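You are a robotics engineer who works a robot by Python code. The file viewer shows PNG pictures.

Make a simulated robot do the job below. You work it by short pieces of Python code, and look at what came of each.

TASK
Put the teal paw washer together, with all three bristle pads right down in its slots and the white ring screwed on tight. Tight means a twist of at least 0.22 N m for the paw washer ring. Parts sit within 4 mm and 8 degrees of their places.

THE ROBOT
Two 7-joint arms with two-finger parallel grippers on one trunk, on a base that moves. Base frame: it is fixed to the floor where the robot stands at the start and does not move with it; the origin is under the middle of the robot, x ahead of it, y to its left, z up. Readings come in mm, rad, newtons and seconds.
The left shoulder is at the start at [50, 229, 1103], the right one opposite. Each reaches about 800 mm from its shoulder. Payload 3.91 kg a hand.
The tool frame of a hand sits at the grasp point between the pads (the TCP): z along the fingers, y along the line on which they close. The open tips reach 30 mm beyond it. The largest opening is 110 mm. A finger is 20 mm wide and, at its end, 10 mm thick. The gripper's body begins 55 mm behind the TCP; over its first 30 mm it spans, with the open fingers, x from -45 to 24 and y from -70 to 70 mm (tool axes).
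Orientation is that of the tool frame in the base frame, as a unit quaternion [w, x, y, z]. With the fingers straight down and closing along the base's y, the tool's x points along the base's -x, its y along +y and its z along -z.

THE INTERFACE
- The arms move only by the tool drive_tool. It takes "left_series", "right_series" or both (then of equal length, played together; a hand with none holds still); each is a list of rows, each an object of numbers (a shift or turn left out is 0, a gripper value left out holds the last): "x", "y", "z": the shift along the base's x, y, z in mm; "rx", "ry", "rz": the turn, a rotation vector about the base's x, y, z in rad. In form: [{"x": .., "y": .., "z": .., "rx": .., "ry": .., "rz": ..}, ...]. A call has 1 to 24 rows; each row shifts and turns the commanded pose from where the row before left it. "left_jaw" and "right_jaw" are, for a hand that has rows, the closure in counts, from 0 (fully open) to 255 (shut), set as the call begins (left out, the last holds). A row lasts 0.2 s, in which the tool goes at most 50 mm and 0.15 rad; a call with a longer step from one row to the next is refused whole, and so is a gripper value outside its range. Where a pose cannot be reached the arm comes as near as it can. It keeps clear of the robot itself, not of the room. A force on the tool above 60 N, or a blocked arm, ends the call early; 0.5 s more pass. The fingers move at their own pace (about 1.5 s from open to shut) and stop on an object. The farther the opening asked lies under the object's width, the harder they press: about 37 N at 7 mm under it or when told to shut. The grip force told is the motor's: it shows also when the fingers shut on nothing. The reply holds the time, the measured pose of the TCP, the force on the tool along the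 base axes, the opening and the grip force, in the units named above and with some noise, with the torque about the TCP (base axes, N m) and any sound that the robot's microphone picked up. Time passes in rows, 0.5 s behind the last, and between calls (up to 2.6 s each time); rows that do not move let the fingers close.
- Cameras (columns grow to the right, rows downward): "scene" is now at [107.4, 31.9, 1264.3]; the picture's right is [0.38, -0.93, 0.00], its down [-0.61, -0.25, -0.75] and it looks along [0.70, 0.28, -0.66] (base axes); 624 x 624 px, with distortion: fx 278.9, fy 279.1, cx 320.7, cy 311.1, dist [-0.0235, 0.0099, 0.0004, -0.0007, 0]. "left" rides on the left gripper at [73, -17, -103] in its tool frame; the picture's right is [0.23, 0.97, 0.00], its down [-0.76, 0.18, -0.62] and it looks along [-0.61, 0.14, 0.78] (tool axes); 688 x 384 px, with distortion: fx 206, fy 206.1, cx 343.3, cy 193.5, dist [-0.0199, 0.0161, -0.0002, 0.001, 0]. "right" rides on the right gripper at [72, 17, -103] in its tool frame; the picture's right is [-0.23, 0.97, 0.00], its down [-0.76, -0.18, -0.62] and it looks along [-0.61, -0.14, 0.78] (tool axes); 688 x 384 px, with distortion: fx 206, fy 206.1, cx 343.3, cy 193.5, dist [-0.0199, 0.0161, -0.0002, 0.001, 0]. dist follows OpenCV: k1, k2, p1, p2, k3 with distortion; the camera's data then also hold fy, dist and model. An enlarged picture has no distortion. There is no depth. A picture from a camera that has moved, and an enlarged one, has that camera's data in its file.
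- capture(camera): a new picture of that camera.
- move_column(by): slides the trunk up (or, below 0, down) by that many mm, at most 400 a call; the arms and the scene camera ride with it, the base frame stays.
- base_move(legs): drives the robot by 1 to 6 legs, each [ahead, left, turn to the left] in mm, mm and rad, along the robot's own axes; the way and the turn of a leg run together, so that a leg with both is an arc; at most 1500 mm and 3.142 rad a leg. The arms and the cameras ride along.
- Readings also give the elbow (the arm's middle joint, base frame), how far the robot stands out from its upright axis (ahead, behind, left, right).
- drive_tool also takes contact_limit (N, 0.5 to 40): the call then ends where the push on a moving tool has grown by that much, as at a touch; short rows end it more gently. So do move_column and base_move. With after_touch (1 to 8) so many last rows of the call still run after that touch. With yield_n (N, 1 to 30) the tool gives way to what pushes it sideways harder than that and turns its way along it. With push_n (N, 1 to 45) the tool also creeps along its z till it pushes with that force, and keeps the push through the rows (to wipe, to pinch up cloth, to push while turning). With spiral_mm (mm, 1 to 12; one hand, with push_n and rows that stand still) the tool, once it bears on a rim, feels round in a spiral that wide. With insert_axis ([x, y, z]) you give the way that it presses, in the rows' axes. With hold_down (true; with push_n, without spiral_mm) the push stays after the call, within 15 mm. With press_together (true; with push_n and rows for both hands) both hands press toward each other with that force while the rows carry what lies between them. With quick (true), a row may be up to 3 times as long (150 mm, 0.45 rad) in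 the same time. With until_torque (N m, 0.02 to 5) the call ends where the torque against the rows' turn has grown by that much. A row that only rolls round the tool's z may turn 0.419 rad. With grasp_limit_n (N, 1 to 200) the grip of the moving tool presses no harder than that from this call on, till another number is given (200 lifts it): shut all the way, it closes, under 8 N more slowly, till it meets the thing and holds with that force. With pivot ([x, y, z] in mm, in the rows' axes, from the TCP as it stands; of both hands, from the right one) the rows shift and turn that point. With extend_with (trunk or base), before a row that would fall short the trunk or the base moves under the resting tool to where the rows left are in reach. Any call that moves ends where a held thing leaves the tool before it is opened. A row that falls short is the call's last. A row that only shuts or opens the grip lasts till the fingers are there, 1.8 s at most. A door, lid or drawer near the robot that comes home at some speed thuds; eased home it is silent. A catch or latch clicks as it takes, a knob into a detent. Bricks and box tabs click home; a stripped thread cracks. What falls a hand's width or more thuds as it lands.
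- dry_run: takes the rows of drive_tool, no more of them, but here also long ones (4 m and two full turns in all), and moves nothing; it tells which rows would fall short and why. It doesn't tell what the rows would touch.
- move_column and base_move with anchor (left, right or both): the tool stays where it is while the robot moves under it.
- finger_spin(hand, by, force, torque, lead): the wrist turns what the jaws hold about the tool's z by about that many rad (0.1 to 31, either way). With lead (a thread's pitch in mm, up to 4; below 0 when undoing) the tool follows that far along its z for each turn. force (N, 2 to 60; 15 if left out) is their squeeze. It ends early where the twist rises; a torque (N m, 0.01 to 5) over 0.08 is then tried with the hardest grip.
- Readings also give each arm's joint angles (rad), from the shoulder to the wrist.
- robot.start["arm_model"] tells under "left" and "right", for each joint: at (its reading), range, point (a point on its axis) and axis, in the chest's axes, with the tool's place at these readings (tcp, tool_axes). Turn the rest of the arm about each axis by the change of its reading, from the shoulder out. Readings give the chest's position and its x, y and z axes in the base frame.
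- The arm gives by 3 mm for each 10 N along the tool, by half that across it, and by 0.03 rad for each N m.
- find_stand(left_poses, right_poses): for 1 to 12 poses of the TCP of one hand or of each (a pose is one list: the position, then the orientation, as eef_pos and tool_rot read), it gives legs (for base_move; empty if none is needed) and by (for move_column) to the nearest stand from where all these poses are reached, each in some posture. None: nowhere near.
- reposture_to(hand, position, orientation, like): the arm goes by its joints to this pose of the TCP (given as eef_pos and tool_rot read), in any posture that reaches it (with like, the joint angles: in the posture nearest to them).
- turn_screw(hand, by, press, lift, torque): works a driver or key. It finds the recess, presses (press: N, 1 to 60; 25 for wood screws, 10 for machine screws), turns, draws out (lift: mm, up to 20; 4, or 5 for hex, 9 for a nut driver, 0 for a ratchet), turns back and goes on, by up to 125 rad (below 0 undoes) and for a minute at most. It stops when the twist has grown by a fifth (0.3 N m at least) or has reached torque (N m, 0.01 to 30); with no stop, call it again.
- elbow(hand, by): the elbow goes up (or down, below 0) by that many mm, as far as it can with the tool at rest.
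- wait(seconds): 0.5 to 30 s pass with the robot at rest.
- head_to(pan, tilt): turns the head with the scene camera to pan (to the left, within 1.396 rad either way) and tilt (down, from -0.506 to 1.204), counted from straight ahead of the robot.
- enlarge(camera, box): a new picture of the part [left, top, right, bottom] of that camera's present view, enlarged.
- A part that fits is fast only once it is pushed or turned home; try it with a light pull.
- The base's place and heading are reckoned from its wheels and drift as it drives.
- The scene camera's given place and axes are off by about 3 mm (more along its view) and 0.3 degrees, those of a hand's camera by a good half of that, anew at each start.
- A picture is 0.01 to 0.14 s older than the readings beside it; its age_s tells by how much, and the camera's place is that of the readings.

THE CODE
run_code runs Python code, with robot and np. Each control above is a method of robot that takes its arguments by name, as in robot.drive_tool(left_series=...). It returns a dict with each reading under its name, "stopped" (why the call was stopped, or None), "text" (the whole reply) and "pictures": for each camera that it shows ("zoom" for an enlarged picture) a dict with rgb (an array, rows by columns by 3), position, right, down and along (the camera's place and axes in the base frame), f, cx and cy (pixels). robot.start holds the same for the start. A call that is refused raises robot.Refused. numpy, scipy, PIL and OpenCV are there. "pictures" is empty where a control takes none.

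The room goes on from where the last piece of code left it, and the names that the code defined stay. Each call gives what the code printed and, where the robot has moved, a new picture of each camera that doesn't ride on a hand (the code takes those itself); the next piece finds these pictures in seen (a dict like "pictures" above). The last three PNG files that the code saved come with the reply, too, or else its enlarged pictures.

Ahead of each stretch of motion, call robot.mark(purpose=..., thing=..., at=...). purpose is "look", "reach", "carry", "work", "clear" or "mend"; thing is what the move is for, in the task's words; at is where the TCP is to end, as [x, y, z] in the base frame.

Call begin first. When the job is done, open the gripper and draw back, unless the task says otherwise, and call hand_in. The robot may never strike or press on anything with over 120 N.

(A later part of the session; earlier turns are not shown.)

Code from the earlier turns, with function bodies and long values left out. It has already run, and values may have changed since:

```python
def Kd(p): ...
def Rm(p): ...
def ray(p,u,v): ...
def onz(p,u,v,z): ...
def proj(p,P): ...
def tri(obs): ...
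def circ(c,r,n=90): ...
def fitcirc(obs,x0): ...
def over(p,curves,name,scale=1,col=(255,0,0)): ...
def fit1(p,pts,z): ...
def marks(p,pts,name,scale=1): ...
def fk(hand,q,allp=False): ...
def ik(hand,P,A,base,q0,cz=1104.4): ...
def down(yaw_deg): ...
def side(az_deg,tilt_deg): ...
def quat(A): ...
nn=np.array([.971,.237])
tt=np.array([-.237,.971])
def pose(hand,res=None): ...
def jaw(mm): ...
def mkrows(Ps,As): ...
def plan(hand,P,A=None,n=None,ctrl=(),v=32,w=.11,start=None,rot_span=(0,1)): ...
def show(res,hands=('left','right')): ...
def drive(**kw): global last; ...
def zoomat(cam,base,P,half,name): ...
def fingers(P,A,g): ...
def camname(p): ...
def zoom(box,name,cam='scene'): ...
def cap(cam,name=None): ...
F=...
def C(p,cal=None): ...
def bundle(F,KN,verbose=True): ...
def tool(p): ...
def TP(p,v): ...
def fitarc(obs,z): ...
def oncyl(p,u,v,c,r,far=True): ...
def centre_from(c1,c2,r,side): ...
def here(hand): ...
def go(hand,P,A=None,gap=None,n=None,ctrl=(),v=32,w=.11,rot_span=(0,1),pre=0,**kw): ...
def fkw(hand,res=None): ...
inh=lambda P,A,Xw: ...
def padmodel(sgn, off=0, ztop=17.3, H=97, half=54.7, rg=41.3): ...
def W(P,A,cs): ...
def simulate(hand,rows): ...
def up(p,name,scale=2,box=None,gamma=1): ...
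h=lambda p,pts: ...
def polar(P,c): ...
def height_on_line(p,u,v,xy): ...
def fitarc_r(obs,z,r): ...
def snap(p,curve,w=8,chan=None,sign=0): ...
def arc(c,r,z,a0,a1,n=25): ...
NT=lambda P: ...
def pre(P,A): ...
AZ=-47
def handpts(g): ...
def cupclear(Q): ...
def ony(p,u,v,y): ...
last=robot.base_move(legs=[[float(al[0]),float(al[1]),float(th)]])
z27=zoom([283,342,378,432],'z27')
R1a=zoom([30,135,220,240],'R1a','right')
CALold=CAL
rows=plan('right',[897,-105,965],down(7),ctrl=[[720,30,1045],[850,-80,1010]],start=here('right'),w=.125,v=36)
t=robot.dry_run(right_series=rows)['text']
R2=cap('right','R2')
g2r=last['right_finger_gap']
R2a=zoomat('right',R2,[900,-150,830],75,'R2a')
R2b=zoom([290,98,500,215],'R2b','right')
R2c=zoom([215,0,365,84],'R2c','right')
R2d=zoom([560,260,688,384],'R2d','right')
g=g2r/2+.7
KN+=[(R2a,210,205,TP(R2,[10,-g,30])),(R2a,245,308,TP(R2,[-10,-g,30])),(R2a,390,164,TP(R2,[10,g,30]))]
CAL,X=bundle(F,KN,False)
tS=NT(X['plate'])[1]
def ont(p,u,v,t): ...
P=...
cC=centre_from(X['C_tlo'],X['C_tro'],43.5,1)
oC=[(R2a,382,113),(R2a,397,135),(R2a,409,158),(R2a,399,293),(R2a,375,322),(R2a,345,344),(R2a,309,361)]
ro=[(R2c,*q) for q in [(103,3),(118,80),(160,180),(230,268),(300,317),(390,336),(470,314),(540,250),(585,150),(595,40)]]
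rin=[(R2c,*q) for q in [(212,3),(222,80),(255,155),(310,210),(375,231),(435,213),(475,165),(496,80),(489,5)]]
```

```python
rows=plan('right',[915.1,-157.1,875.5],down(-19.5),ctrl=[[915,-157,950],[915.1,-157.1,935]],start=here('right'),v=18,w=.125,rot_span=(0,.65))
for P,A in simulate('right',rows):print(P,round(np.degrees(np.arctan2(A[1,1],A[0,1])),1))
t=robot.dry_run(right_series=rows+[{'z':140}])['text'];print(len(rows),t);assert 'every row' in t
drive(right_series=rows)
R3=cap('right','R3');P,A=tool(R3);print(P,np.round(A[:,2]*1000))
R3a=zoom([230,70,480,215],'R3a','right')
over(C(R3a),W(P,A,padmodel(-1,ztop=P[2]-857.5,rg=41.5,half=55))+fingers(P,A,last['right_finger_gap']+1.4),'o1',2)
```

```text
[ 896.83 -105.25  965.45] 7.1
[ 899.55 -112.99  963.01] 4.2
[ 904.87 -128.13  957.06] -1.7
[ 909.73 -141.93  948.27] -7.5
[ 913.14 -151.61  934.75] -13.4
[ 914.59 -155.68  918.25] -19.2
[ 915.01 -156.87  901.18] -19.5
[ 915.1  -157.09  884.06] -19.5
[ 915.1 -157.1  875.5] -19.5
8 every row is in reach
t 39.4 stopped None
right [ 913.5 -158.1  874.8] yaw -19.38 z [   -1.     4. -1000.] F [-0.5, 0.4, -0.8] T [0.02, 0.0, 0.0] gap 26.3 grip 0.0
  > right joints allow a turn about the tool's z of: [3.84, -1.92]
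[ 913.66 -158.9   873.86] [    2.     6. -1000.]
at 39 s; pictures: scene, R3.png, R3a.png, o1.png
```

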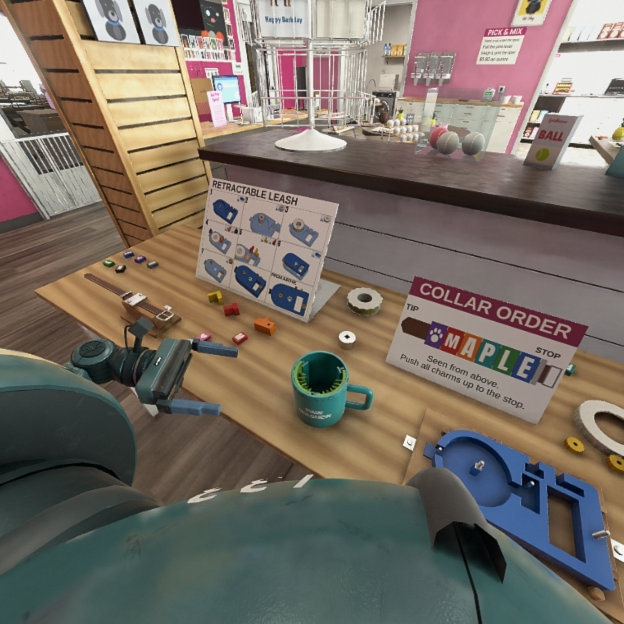

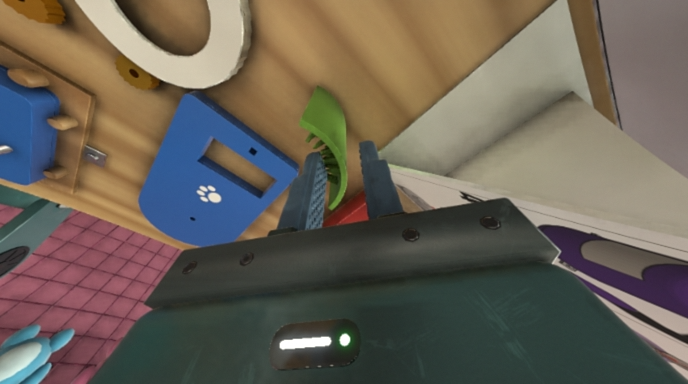

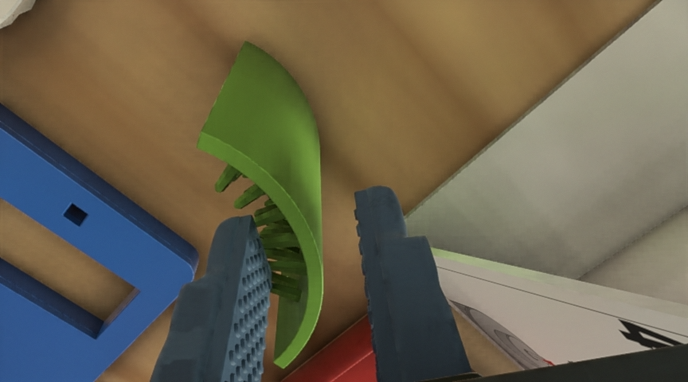

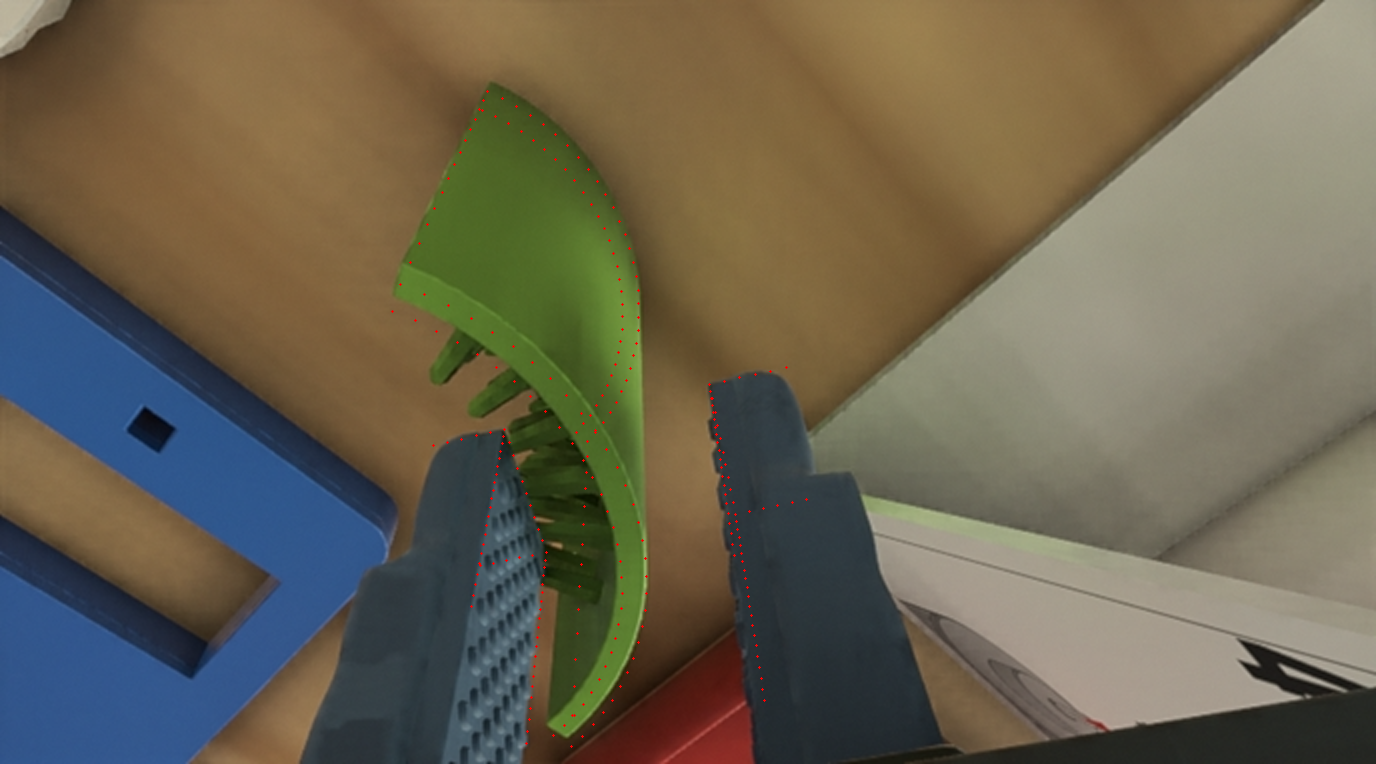

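```python
print('tri',tri([(C(R2a),382,113),(C(R3a),201.5,131.5)]),tri([(C(R2a),309,361),(C(R3a),283,369)]),tri([(C(R2b),208,23),(C(R3a),245,40)]))
oC3=h(R3a,[(403,263),(460,292),(520,333),(575,388),(615,450),(640,520),(646,580),(634,645),(605,702),(566,738)])
print(fitarc(oC3,857.5))
drive(right_series=[{'z':0}],right_jaw=255)
R4=cap('right');P,A=tool(R4);PR4,AR4=P,A;print(P,np.round(A[:,2]*1000))
R4a=zoom([250,78,420,173],'R4a','right')
over(C(R4a),W(P,A,padmodel(-1,off=3,ztop=P[2]-857.5,rg=41.5,half=55)),'o1',2)
```

```text
tri (array([ 911.1 , -118.3 ,  855.98]), [0.24, 0.24]) (array([ 886.56, -185.72,  857.13]), [0.15, 0.15]) (array([ 911.21, -118.18,  759.12]), [0.0, 0.0])
(array([ 875.28, -143.1 ,   43.86]), array([ 34.55, -74.66]), array([ 0.08, -0.04,  0.01, -0.  , -0.08, -0.09,  0.  ,  0.08,  0.31,
       -0.27]))
t 40.2 stopped None
right [ 913.5 -158.   874.9] yaw -19.79 z [    1.     6. -1000.] F [0.0, 0.0, -0.4] T [-0.05, 0.01, -0.01] gap 4.2 grip 37.1
  > right joints allow a turn about the tool's z of: [3.84, -1.92]
[ 914.13 -158.43  875.  ] [    2.     5. -1000.]
at 40 s; pictures: scene, R4a.png, o1.png
```

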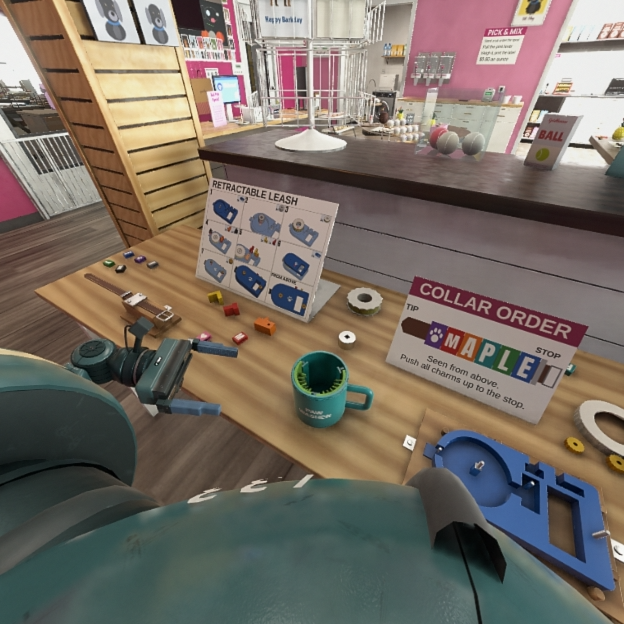

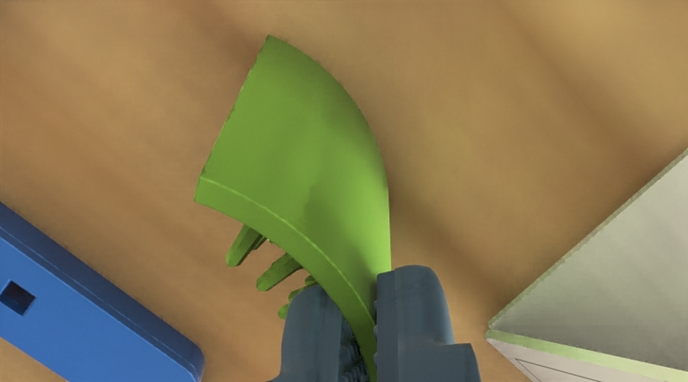

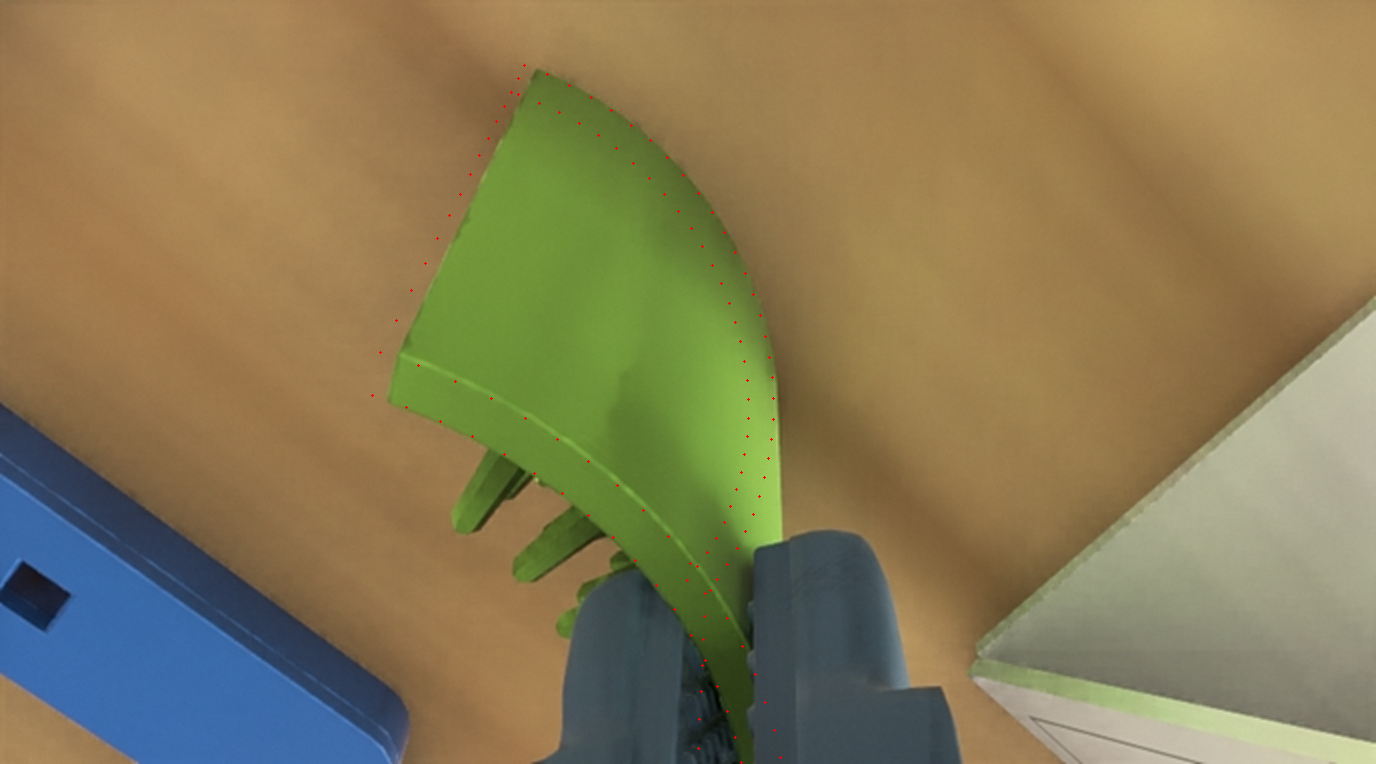

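```python
c27=fitarc([(z27,*q) for q in [(53,230),(75,158),(130,103),(235,72),(330,93),(400,150),(429,230),(400,312),(320,366),(235,378),(150,360),(80,302)]],863.5)[0];print(c27)
print([polar(onz(C(z27),u,v,857),c27) for u,v in ((133,145),(386,187),(208,358))])
cupc=c27[:2];yawC=31.0
Tg=np.r_[cupc+41.7*np.array([np.cos(np.radians(yawC)),np.sin(np.radians(yawC))]),985.5]
rows=plan('right',Tg,down(yawC),ctrl=[[914,-158,1000],[860,-150,1010],[640,100,1010],[Tg[0]+5,Tg[1]-15,1030]],start=here('right'),v=42,rot_span=(.15,.95))
ok=True
for P,A in simulate('right',rows):
    b=W(P,A,padmodel(-1))[2];d=np.linalg.norm(b[:,:2]-cupc,axis=1).min()-49
    print(P,NT(P),'bottom',round(b[:,2].min()),'dcup',round(d)); ok&=(d>60 or b[:,2].min()>868)
t=robot.dry_run(right_series=rows)['text'];print(len(rows),t)
assert ok and 'every row' in t
robot.mark(purpose='carry',thing='bristle pad',at=[float(Tg[0]),float(Tg[1]),895])
drive(right_series=rows);print(last['right_joint angles'],last['chest position'])
R5=cap('right');P,A=tool(R5);print(P,np.round(A[:,2]*1000),Tg)
R5a=zoomat('right',R5,[*cupc,855],95,'R5a');up(R5a,'u1',2,gamma=.7);z29=zoom([280,320,365,405],'z29');L16=zoom([285,10,420,90],'L16','left')
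```

```text
[523.43 416.47  49.33]
[(41.6, 90.6), (42.1, -26.8), (39.9, -148.4)]
[ 914.13 -158.43  875.  ] (850, -370) bottom 761 dcup 612
[ 913.4  -158.17  895.51] (849, -370) bottom 781 dcup 611
[ 904.81 -153.46  935.1 ] (842, -363) bottom 821 dcup 603
[ 883.23 -136.41  964.86] (825, -342) bottom 850 dcup 576
[ 856.55 -110.24  981.52] (806, -310) bottom 867 dcup 539
[830.06 -80.47 991.25] (787, -275) bottom 877 dcup 499
[804.63 -48.89 997.59] (770, -238) bottom 883 dcup 457
[ 780.29  -16.14 1002.03] (754, -201) bottom 888 dcup 416
[ 756.99   17.49 1005.28] (739, -162) bottom 891 dcup 375
[ 734.66   51.85 1007.71] (726, -124) bottom 893 dcup 333
[ 713.28   86.83 1009.55] (713, -85) bottom 895 dcup 292
[ 692.79  122.38 1010.9 ] (702, -45) bottom 896 dcup 251
[ 673.2   158.44 1011.83] (691, -6) bottom 897 dcup 210
[ 654.5   194.97 1012.37] (682, 34) bottom 898 dcup 169
[ 636.71  231.96 1012.47] (673, 74) bottom 898 dcup 129
[ 619.84  269.38 1012.08] (666, 115) bottom 898 dcup 89
[ 603.96  307.21 1011.03] (659, 155) bottom 897 dcup 49
[ 589.15  345.44 1009.01] (654, 196) bottom 895 dcup 9
[ 575.56  383.98 1005.25] (650, 236) bottom 891 dcup -26
[563.6  422.3  997.02] (647, 276) bottom 883 dcup -20
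[559.17 437.94 985.5 ] (647, 293) bottom 871 dcup -5
20 every row is in reach
t 44.6 stopped None
right [560.8 438.1 985.8] yaw 31.33 z [    3.    -2. -1000.] F [0.3, -0.3, -1.2] T [-0.04, 0.01, 0.0] gap 4.2 grip 36.6
  > right joints allow a turn about the tool's z of: [3.491, -2.618]
[1.752, -0.213, -1.548, 1.178, -1.403, 1.627, -0.342] [228.2, 148.8, 1102.4]
[559.73 439.41 986.48] [    5.    -5. -1000.] [559.17 437.94 985.5 ]
at 45 s; pictures: scene, u1.png, z29.png, L16.png
```

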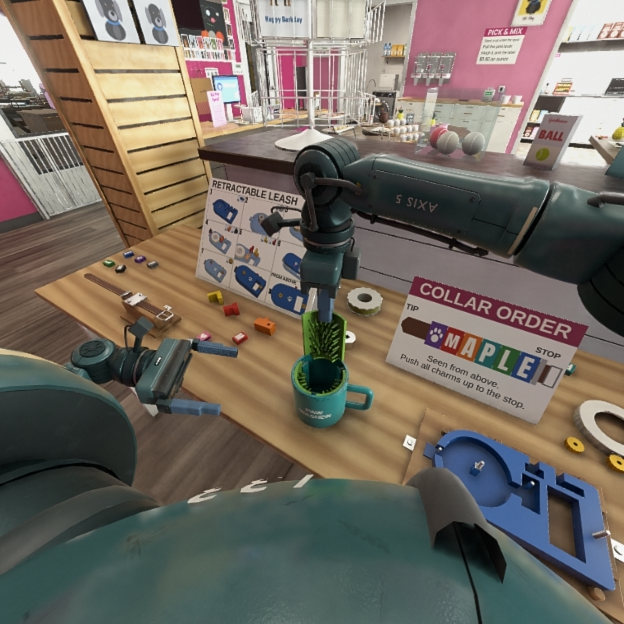

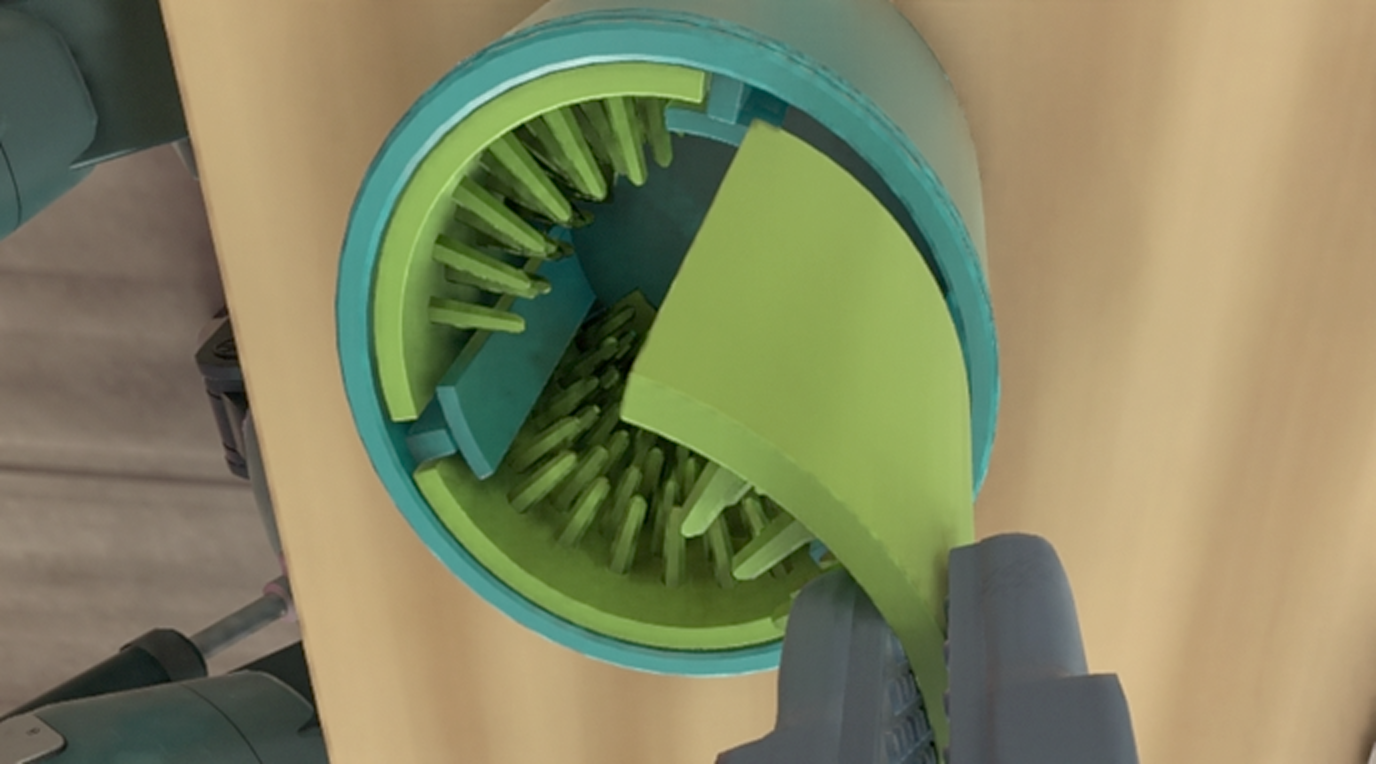

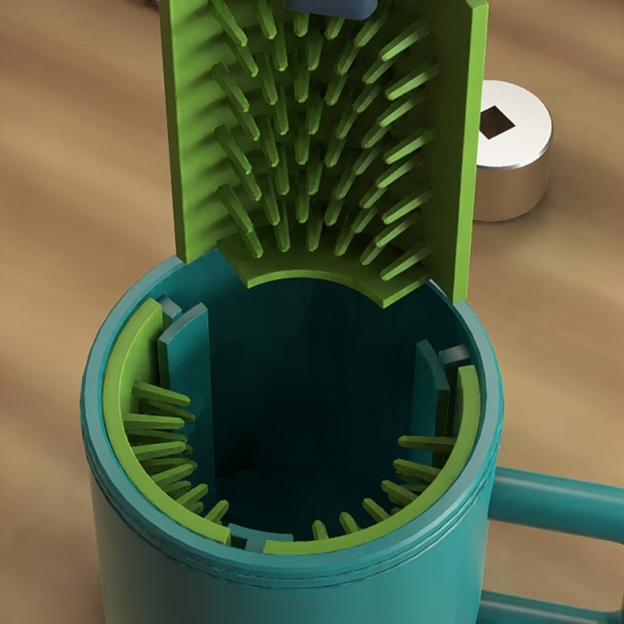

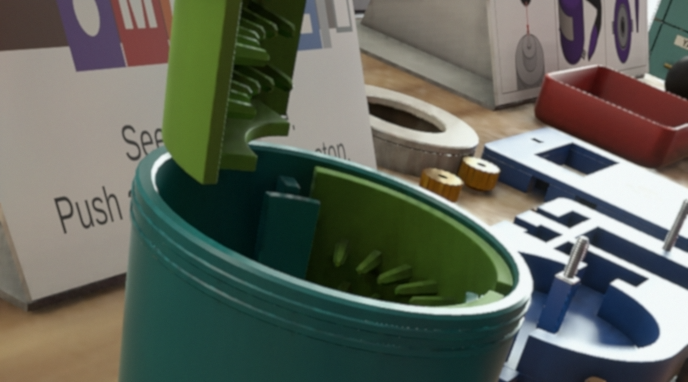

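```python
PR5,AR5=P,A;zb=P[2]-115
o5=h(R5a,[(640,22),(540,36),(450,90),(375,180),(340,300),(352,420),(405,520),(490,605),(590,657),(700,675),(770,668),(985,470),(998,380),(978,270),(920,165),(830,80),(740,36)])
c5,_,f=fitarc(o5,863.5);print(c5,f)
print('stem',[polar(onz(C(p),u,v,857),c5) for p,u,v in h(R5a,[(707,114),(736,123),(711,76),(744,86),(445,428),(457,452),(406,440),(417,463)])])
pb=h(R5a,[(752,118),(800,140),(860,183),(910,240),(945,305),(965,380)])
print('pad',[polar(onz(C(p),u,v,zb),c5) for p,u,v in pb])
print('axis',P+A@[0,-41.7,115])
s29=[(z29,*q) for q in [(82,400),(100,333),(140,281),(470,320),(497,372),(500,430),(470,495),(400,548),(290,567),(190,545),(110,475)]]
c29,_,f=fitarc(s29,863.5);print(c29,f)
print('stems',[polar(onz(C(z29),u,v,857),c29) for u,v in ((168,296),(181,310),(465,345),(437,353))])
print('pad inner/outer corners',[polar(onz(C(z29),u,v,zb),c29) for u,v in ((186,264),(176,255),(453,304),(466,298))])
print(tri([(C(z29),176,255),(C(L16),203,185),(C(R5a),375.7,58.7)]),zb)
```

```text
[523.53 418.02  49.58] [ 0.06 -0.07 -0.84 -0.77 -0.23  0.66  0.49  0.4   0.16 -0.32 -0.45 -0.37
 -0.08  0.1   0.25  0.5   0.52]
stem [(38.3, 95.9), (38.2, 89.7), (43.1, 95.8), (43.1, 89.7), (39.1, -150.5), (39.0, -144.5), (46.0, -149.8), (46.1, -144.9)]
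pad [(42.9, 86.1), (43.2, 77.2), (43.7, 64.8), (44.0, 51.9), (44.3, 38.9), (44.6, 24.6)]
axis [524.64 417.11 871.44]
[523.47 416.3   49.07] [ 0.77  0.26  0.32 -1.56 -0.09  0.83  1.07  0.54 -0.84 -0.66 -0.63]
stems [(44.8, 88.2), (39.2, 89.1), (45.6, -24.6), (38.2, -24.1)]
pad inner/outer corners [(40.1, 84.6), (44.0, 84.7), (42.7, -21.4), (46.4, -21.0)]
(array([526.58, 460.04, 871.58]), [0.79, 0.79, 0.78]) 871.4804601283674
at 45 s; pictures: none, as the robot has not moved
```

```python
drive(right_series=[dict(x=-1.3,y=.2,z=-2,rz=-.014),dict(z=-4.5),dict(z=-4)],contact_limit=4)
R6=cap('right');P,A=tool(R6);print(P,np.round(A[:,2]*1000))
R6a=zoomat('right',R6,[*cupc,855],95,'R6a');up(R6a,'u1',2,gamma=.7);z30=zoom([285,335,357,407],'z30');up(z30,'u2',2,gamma=.8);L17=zoom([295,25,400,85],'L17','left')
```

```text
t 45.6 stopped None
right [558.4 439.3 976.1] yaw 30.51 z [    3.    -2. -1000.] F [0.3, 0.5, -1.3] T [-0.01, -0.02, 0.01] gap 4.2 grip 37.4
  > right joints allow a turn about the tool's z of: [3.316, -2.618]
[559.47 438.74 975.81] [    6.    -3. -1000.]
at 46 s; pictures: scene, z30.png, u2.png, L17.png
```

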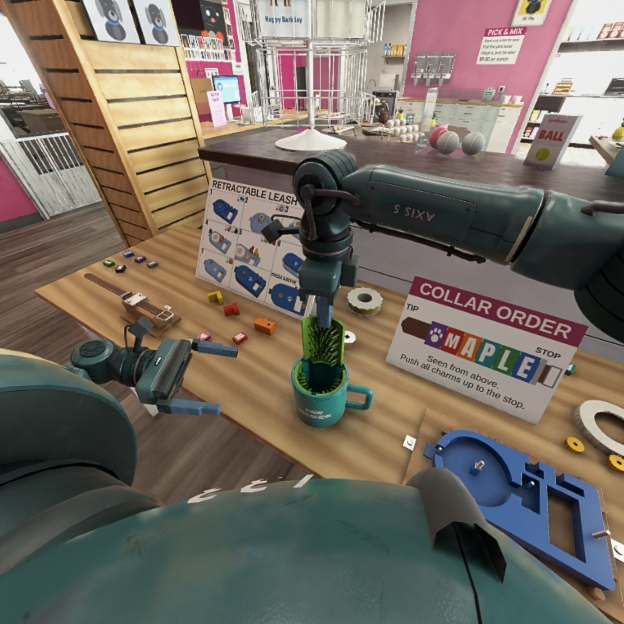

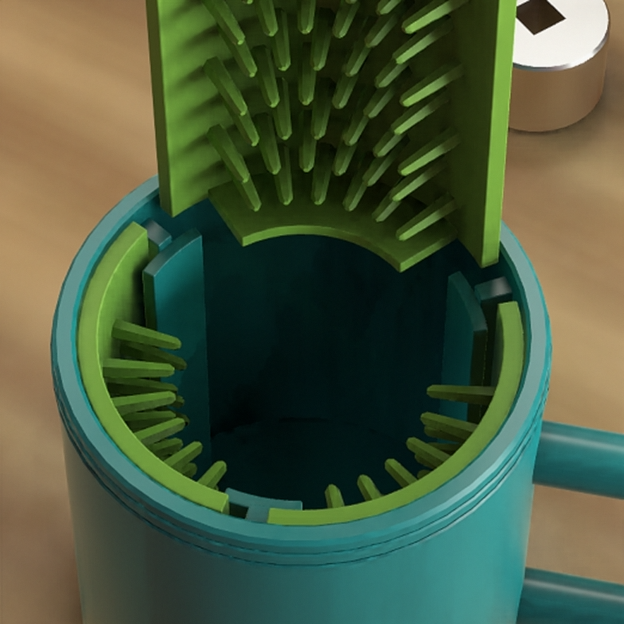

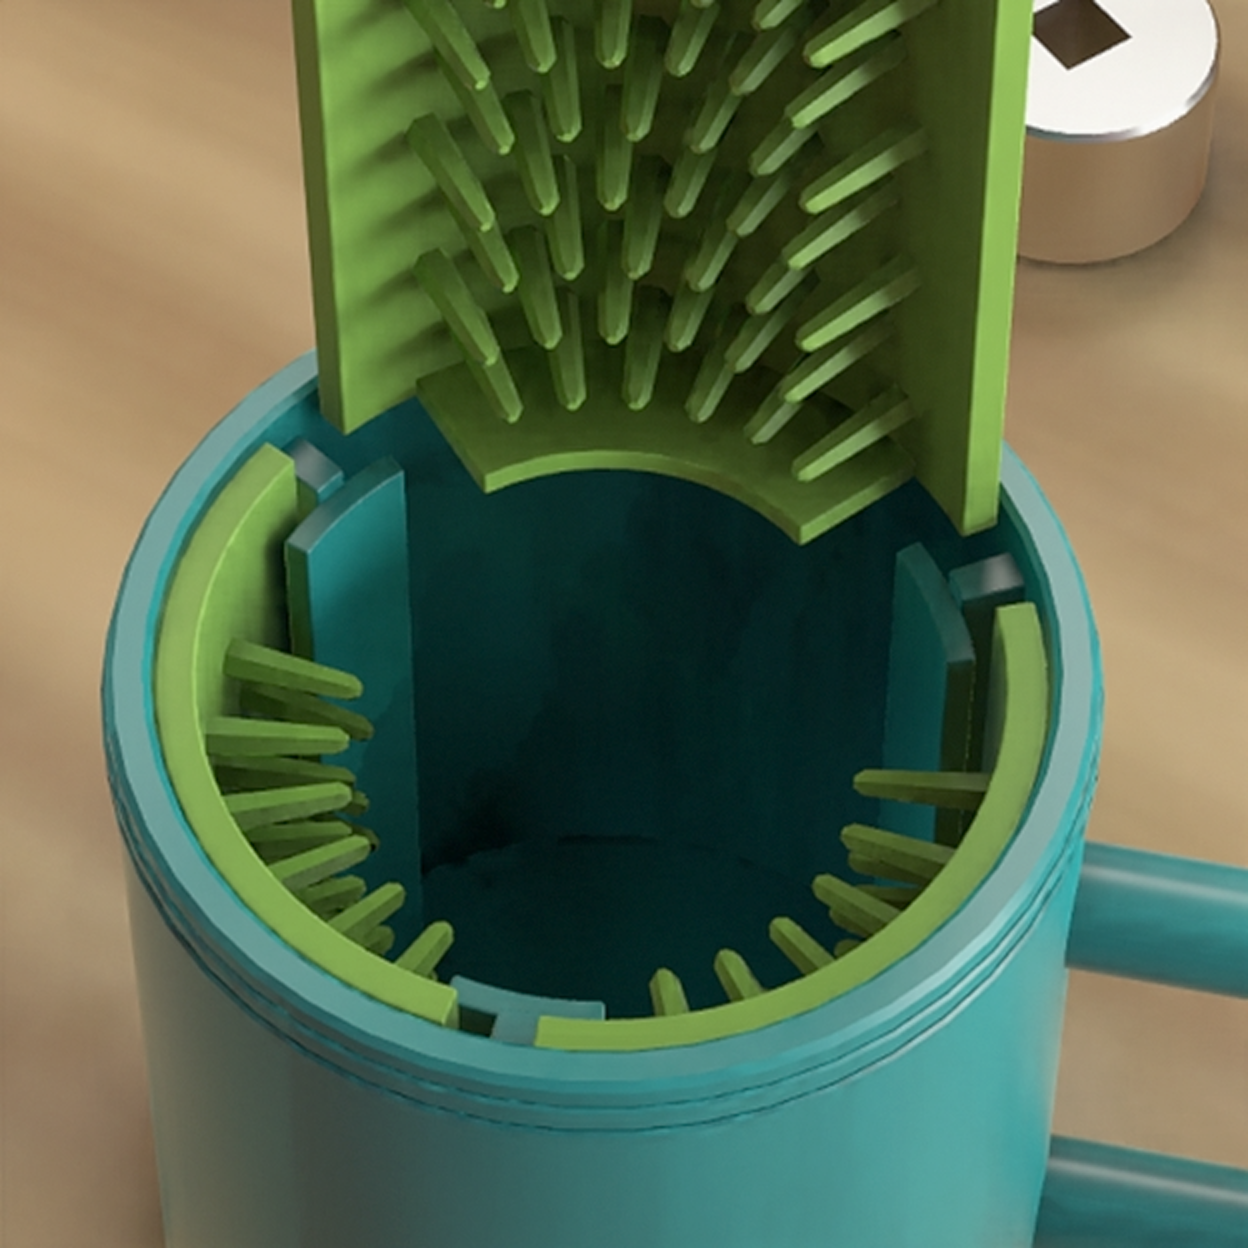

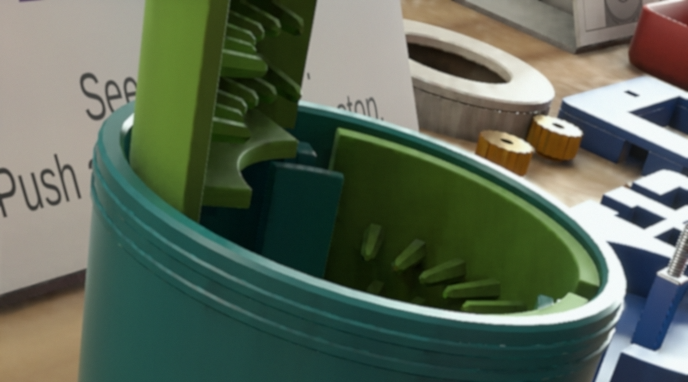

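```python
zb=P[2]-115
st=[polar(onz(C(p),u,v,857),c29) for p,u,v in h(z30,[(303,440),(343,472),(1006,555),(950,571)])]
pd=[polar(onz(C(p),u,v,zb),c29) for p,u,v in h(z30,[(322,414),(346,433),(997,525),(965,535)])]
print(st,pd)
assert pd[1][1]<st[1][1]-.5 and pd[3][1]>st[3][1]+.5 and pd[1][0]>st[1][0]+.3 and pd[3][0]>st[3][0]+.3
rows=[dict(z=-2),dict(z=-2.5),dict(z=-4)]+[dict(z=-71.5/7)]*7
drive(right_series=rows,contact_limit=4)
P,A=here('right');print(P,np.round(A[:,2]*1000))
if last['stopped'] is None and P[2]<899:
    robot.mark(purpose='clear',thing='bristle pad',at=[float(v) for v in P])
    drive(right_series=[{'z':0}],right_jaw=jaw(22))
R7=cap('right');R7a=zoomat('right',R7,[*cupc,860],135,'R7a');z31=zoom([283,342,378,432],'z31');L18=zoom([295,25,400,85],'L18','left')
```

```text
[(45.2, 88.9), (39.1, 88.8), (45.0, -24.3), (38.7, -23.8)] [(44.1, 86.6), (40.4, 86.3), (44.4, -22.7), (40.7, -22.4)]
t 49.5 stopped None
right [558.9 438.4 893.8] yaw 30.51 z [    3.    -2. -1000.] F [-1.2, -0.7, -0.3] T [-0.03, 0.02, 0.01] gap 4.2 grip 37.6
  > right joints allow a turn about the tool's z of: [3.316, -2.618]
[558.39 439.17 895.72] [    5.    -3. -1000.]
t 50.0 stopped None
right [558.9 438.4 893.8] yaw 30.51 z [    3.    -2. -1000.] F [0.6, -0.3, 0.7] T [0.0, 0.02, -0.03] gap 22.4 grip 0.0
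  > right joints allow a turn about the tool's z of: [3.316, -2.618]
at 50 s; pictures: scene, R7a.png, z31.png, L18.png
```

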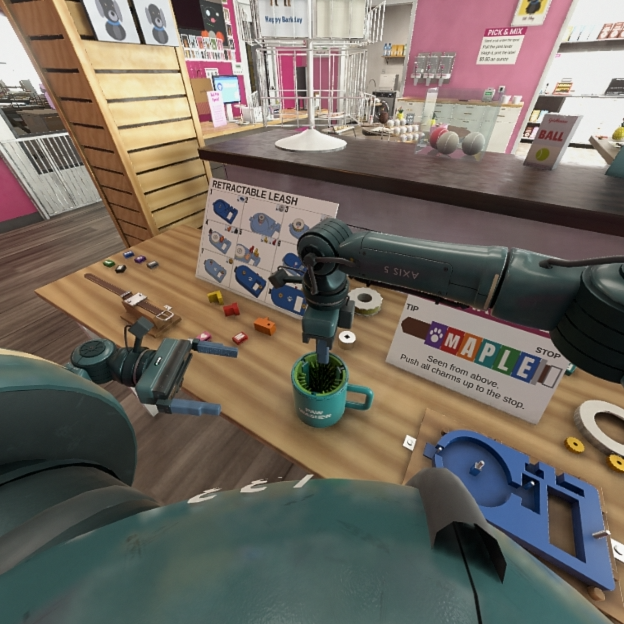

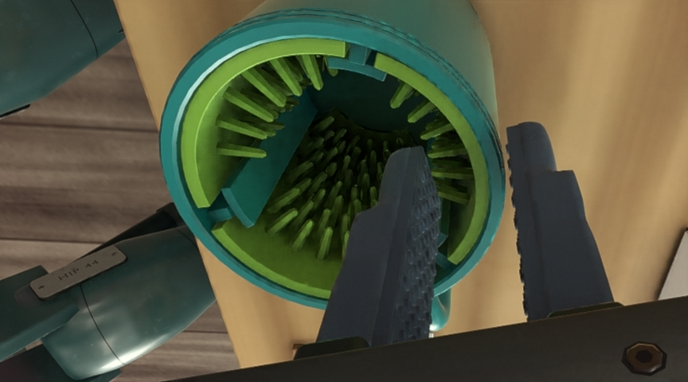

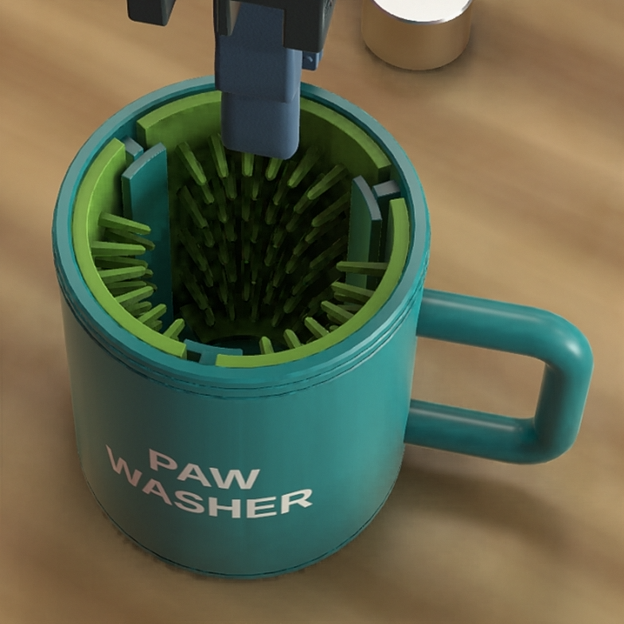

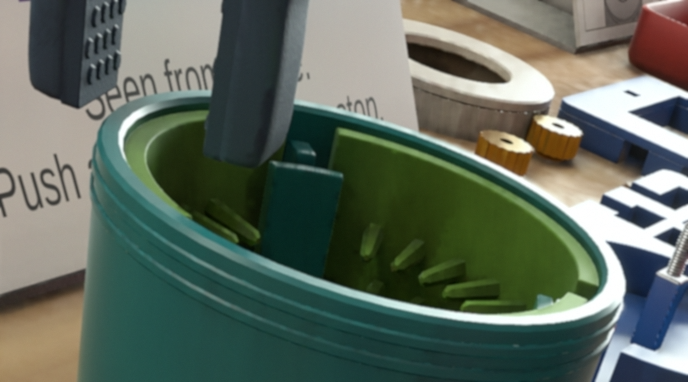

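```python
print('pad C top',tri([(C(z31),146,128),(C(R7a),374,66)]),'pad B top',tri([(C(z31),126,147),(C(R7a),345,57)]),'pad A',tri([(C(z31),216,355),(C(R7a),224,222)]))
L19=zoom([225,25,465,200],'L19','left');PL,AL=tool(L19)
for nm,cal in (('new',CAL),('old',CALold)):
    q=C(L19,cal);o=q['position'];dv=cupc-o[:2];dist=np.linalg.norm(dv);a0=np.arctan2(dv[1],dv[0]);res=[]
    for s in (1,-1):
        at=a0+s*(np.pi/2+np.arcsin(49/dist))
        line=np.c_[np.tile(cupc+49*np.array([np.cos(at),np.sin(at)]),(7,1)),np.linspace(780,840,7)]
        sil=snap(L19,line,7,(1,0,0))
        res.append(np.median([dist*np.sin(np.arctan2(*ray(q,u,v)[1][1::-1])-a0) for p,u,v in sil]))
    print(nm,res)
Ah=side(AZ,12);Ph=np.r_[cupc+[0,.5],810]-12*Ah[:,2]
rr_=plan('right',[853.7,-14,850],down(104),ctrl=[[558,430,945],[660,0,950],[850,-14,930]],start=here('right'),v=42,rot_span=(.05,.9))
rl_=plan('left',Ph,Ah,n=len(rr_),start=here('left'))
sg=np.array([[*((777+(zz-760)*.577)*nn+t_*tt),zz] for t_ in np.linspace(-80,206,30) for zz in np.linspace(760,950,20)])
def rightpts(g): return np.r_[handpts(g),[[x,y,z] for x in (50,100) for y in (-10,45) for z in (-75,-130)]]
for (P,A),(Pl,Al) in zip(simulate('right',rr_),simulate('left',rl_)):
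    Q=P+rightpts(22)@A.T;Ql=Pl+np.r_[handpts(110),[[100,-17,-103]]]@Al.T
    print(P,'sign',round(np.linalg.norm(Q[:,None]-sg[None],axis=2).min()),'left',round(np.linalg.norm(Q[:,None]-Ql[None],axis=2).min()),'cup',round(cupclear(Q)))
print(robot.dry_run(right_series=rr_,left_series=rl_)['text'])
z32=zoom([60,300,250,430],'z32');over(C(z32),[PL+np.array([[x,-17,z] for x in (73,100,110) for z in range(-140,-60,4)])@AL.T],'o1',2)
```

```text
pad C top (array([526.91, 457.67, 861.57]), [0.64, 0.64]) pad B top (array([519.17, 457.46, 860.51]), [0.48, 0.48]) pad A (array([489.87, 394.01, 859.96]), [0.63, 0.63])
new [np.float64(48.55616031599301), np.float64(-49.58697424651089)]
old [np.float64(46.662701947357945), np.float64(-51.030733762680676)]
[558.42 439.18 895.62] sign 151 left 134 cup 1
[561.39 424.93 908.36] sign 152 left 149 cup 14
[571.57 387.87 919.42] sign 148 left 175 cup 25
[583.62 350.2  925.77] sign 147 left 195 cup 44
[597.09 312.72 930.03] sign 144 left 215 cup 74
[611.92 275.61 932.93] sign 141 left 238 cup 107
[628.1  239.01 934.75] sign 136 left 254 cup 142
[645.71 203.04 935.59] sign 131 left 273 cup 171
[664.88 167.86 935.46] sign 124 left 296 cup 198
[685.73 133.68 934.27] sign 116 left 320 cup 229
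[708.48 100.8  931.83] sign 106 left 347 cup 264
[733.34  69.66 927.81] sign 94 left 375 cup 301
[760.56  40.96 921.57] sign 78 left 403 cup 338
[790.21  15.87 911.94] sign 65 left 429 cup 370
[821.49  -3.47 896.34] sign 59 left 452 cup 399
[848.41 -13.25 869.13] sign 64 left 456 cup 417
[853.7 -14.  850. ] sign 66 left 449 cup 419
every row is in reach
at 50 s; pictures: scene, L19.png, z32.png, o1.png
```

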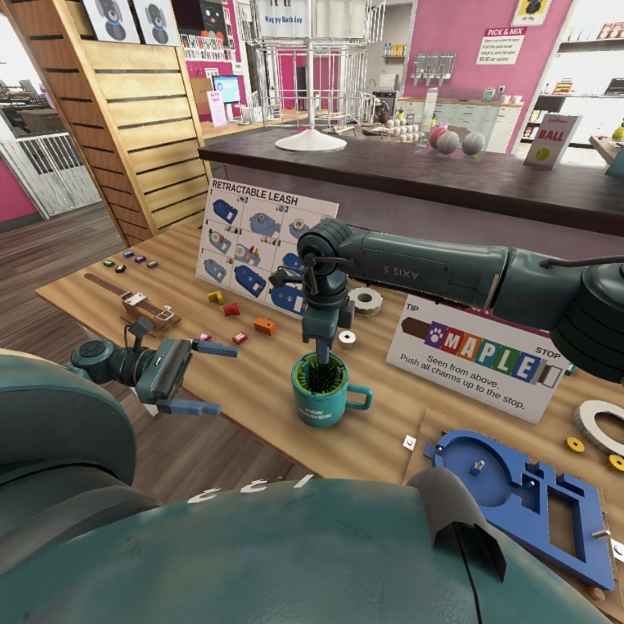

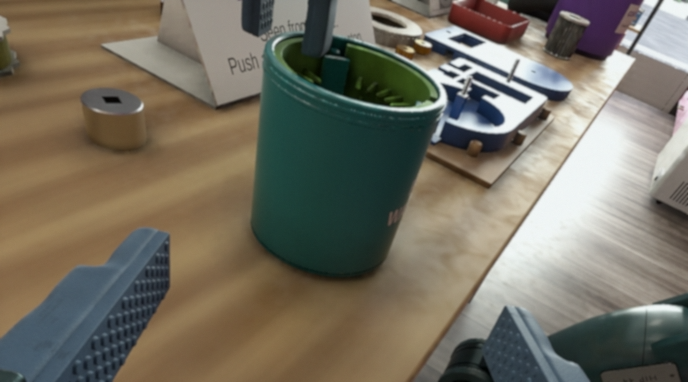

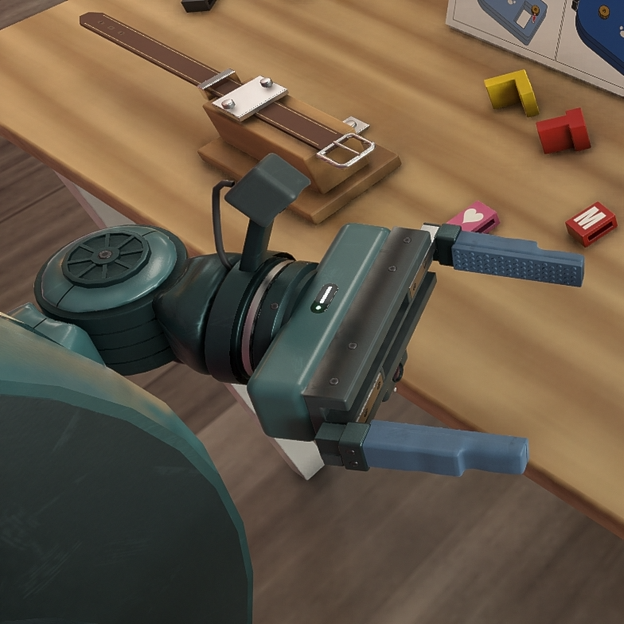

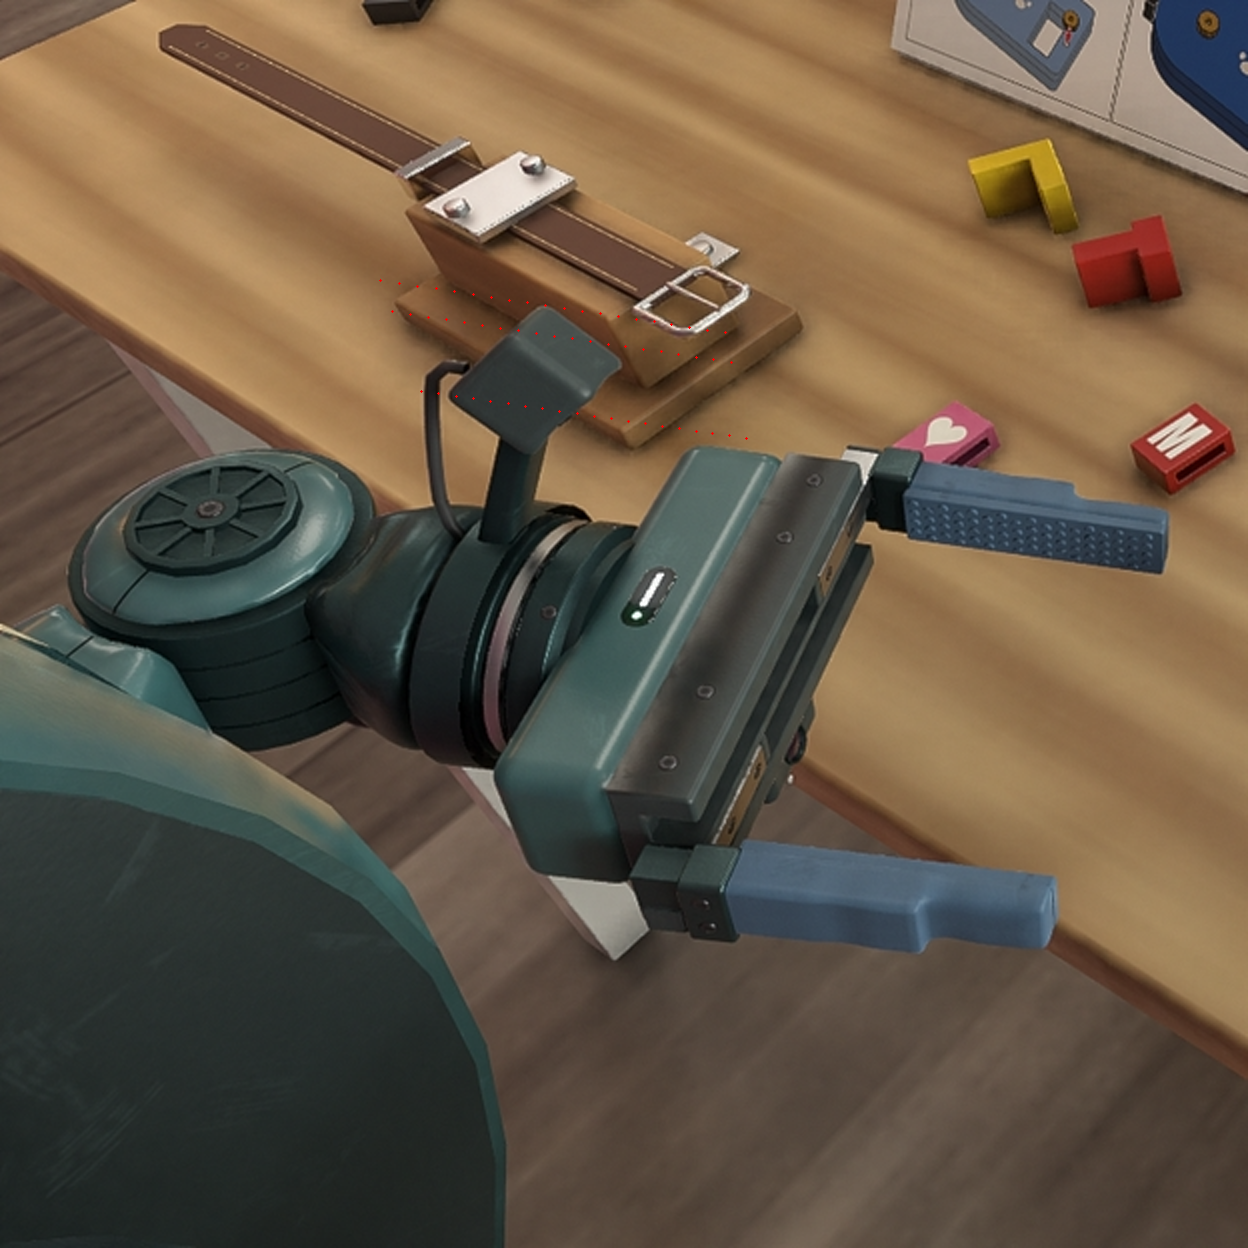

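```python
Ph=np.r_[cupc+[-.5,0],810]-12*Ah[:,2]
rl_=plan('left',Ph-40*Ah[:,2],Ah,n=len(rr_),start=here('left'))
robot.mark(purpose='reach',thing='white ring',at=[853.7,-14,795])
drive(right_series=rr_,left_series=rl_);print(last['left_joint angles'],last['left_elbow'],last['right_joint angles'],last['chest position'])
R8=cap('right');print(tool(R8)[0]);R8a=zoomat('right',R8,[853.7,-14,778],135,'R8a');up(R8a,'u1',2)
L20=cap('left','L20');print(tool(L20)[0]);z33=zoom([215,320,385,460],'z33')
```

```text
t 53.7 stopped None
left [486.9 454.9 820.7] yaw -137.0 z [ 666. -715. -211.] F [-0.3, 0.2, 0.1] T [-0.05, 0.03, 0.05] gap 109.9 grip 0.0
right [853.7 -14.2 848.3] yaw 103.67 z [   -4.    -2. -1000.] F [0.1, 0.1, 0.1] T [-0.02, 0.01, -0.01] gap 22.4 grip 0.0
  > left joints allow a turn about the tool's z of: [4.712, -1.92]
  > right joints allow a turn about the tool's z of: [5.585, -0.349]
[-0.326, 0.726, -0.01, 2.005, 1.976, -0.925, 1.74] [62.1, 549.4, 872.9] [1.51, 0.974, -1.682, 1.349, -1.567, 1.41, -2.628] [228.4, 150.7, 1101.0]
[852.82 -15.2  849.12]
[486.99 453.67 820.32]
at 54 s; pictures: scene, u1.png, L20.png, z33.png
```

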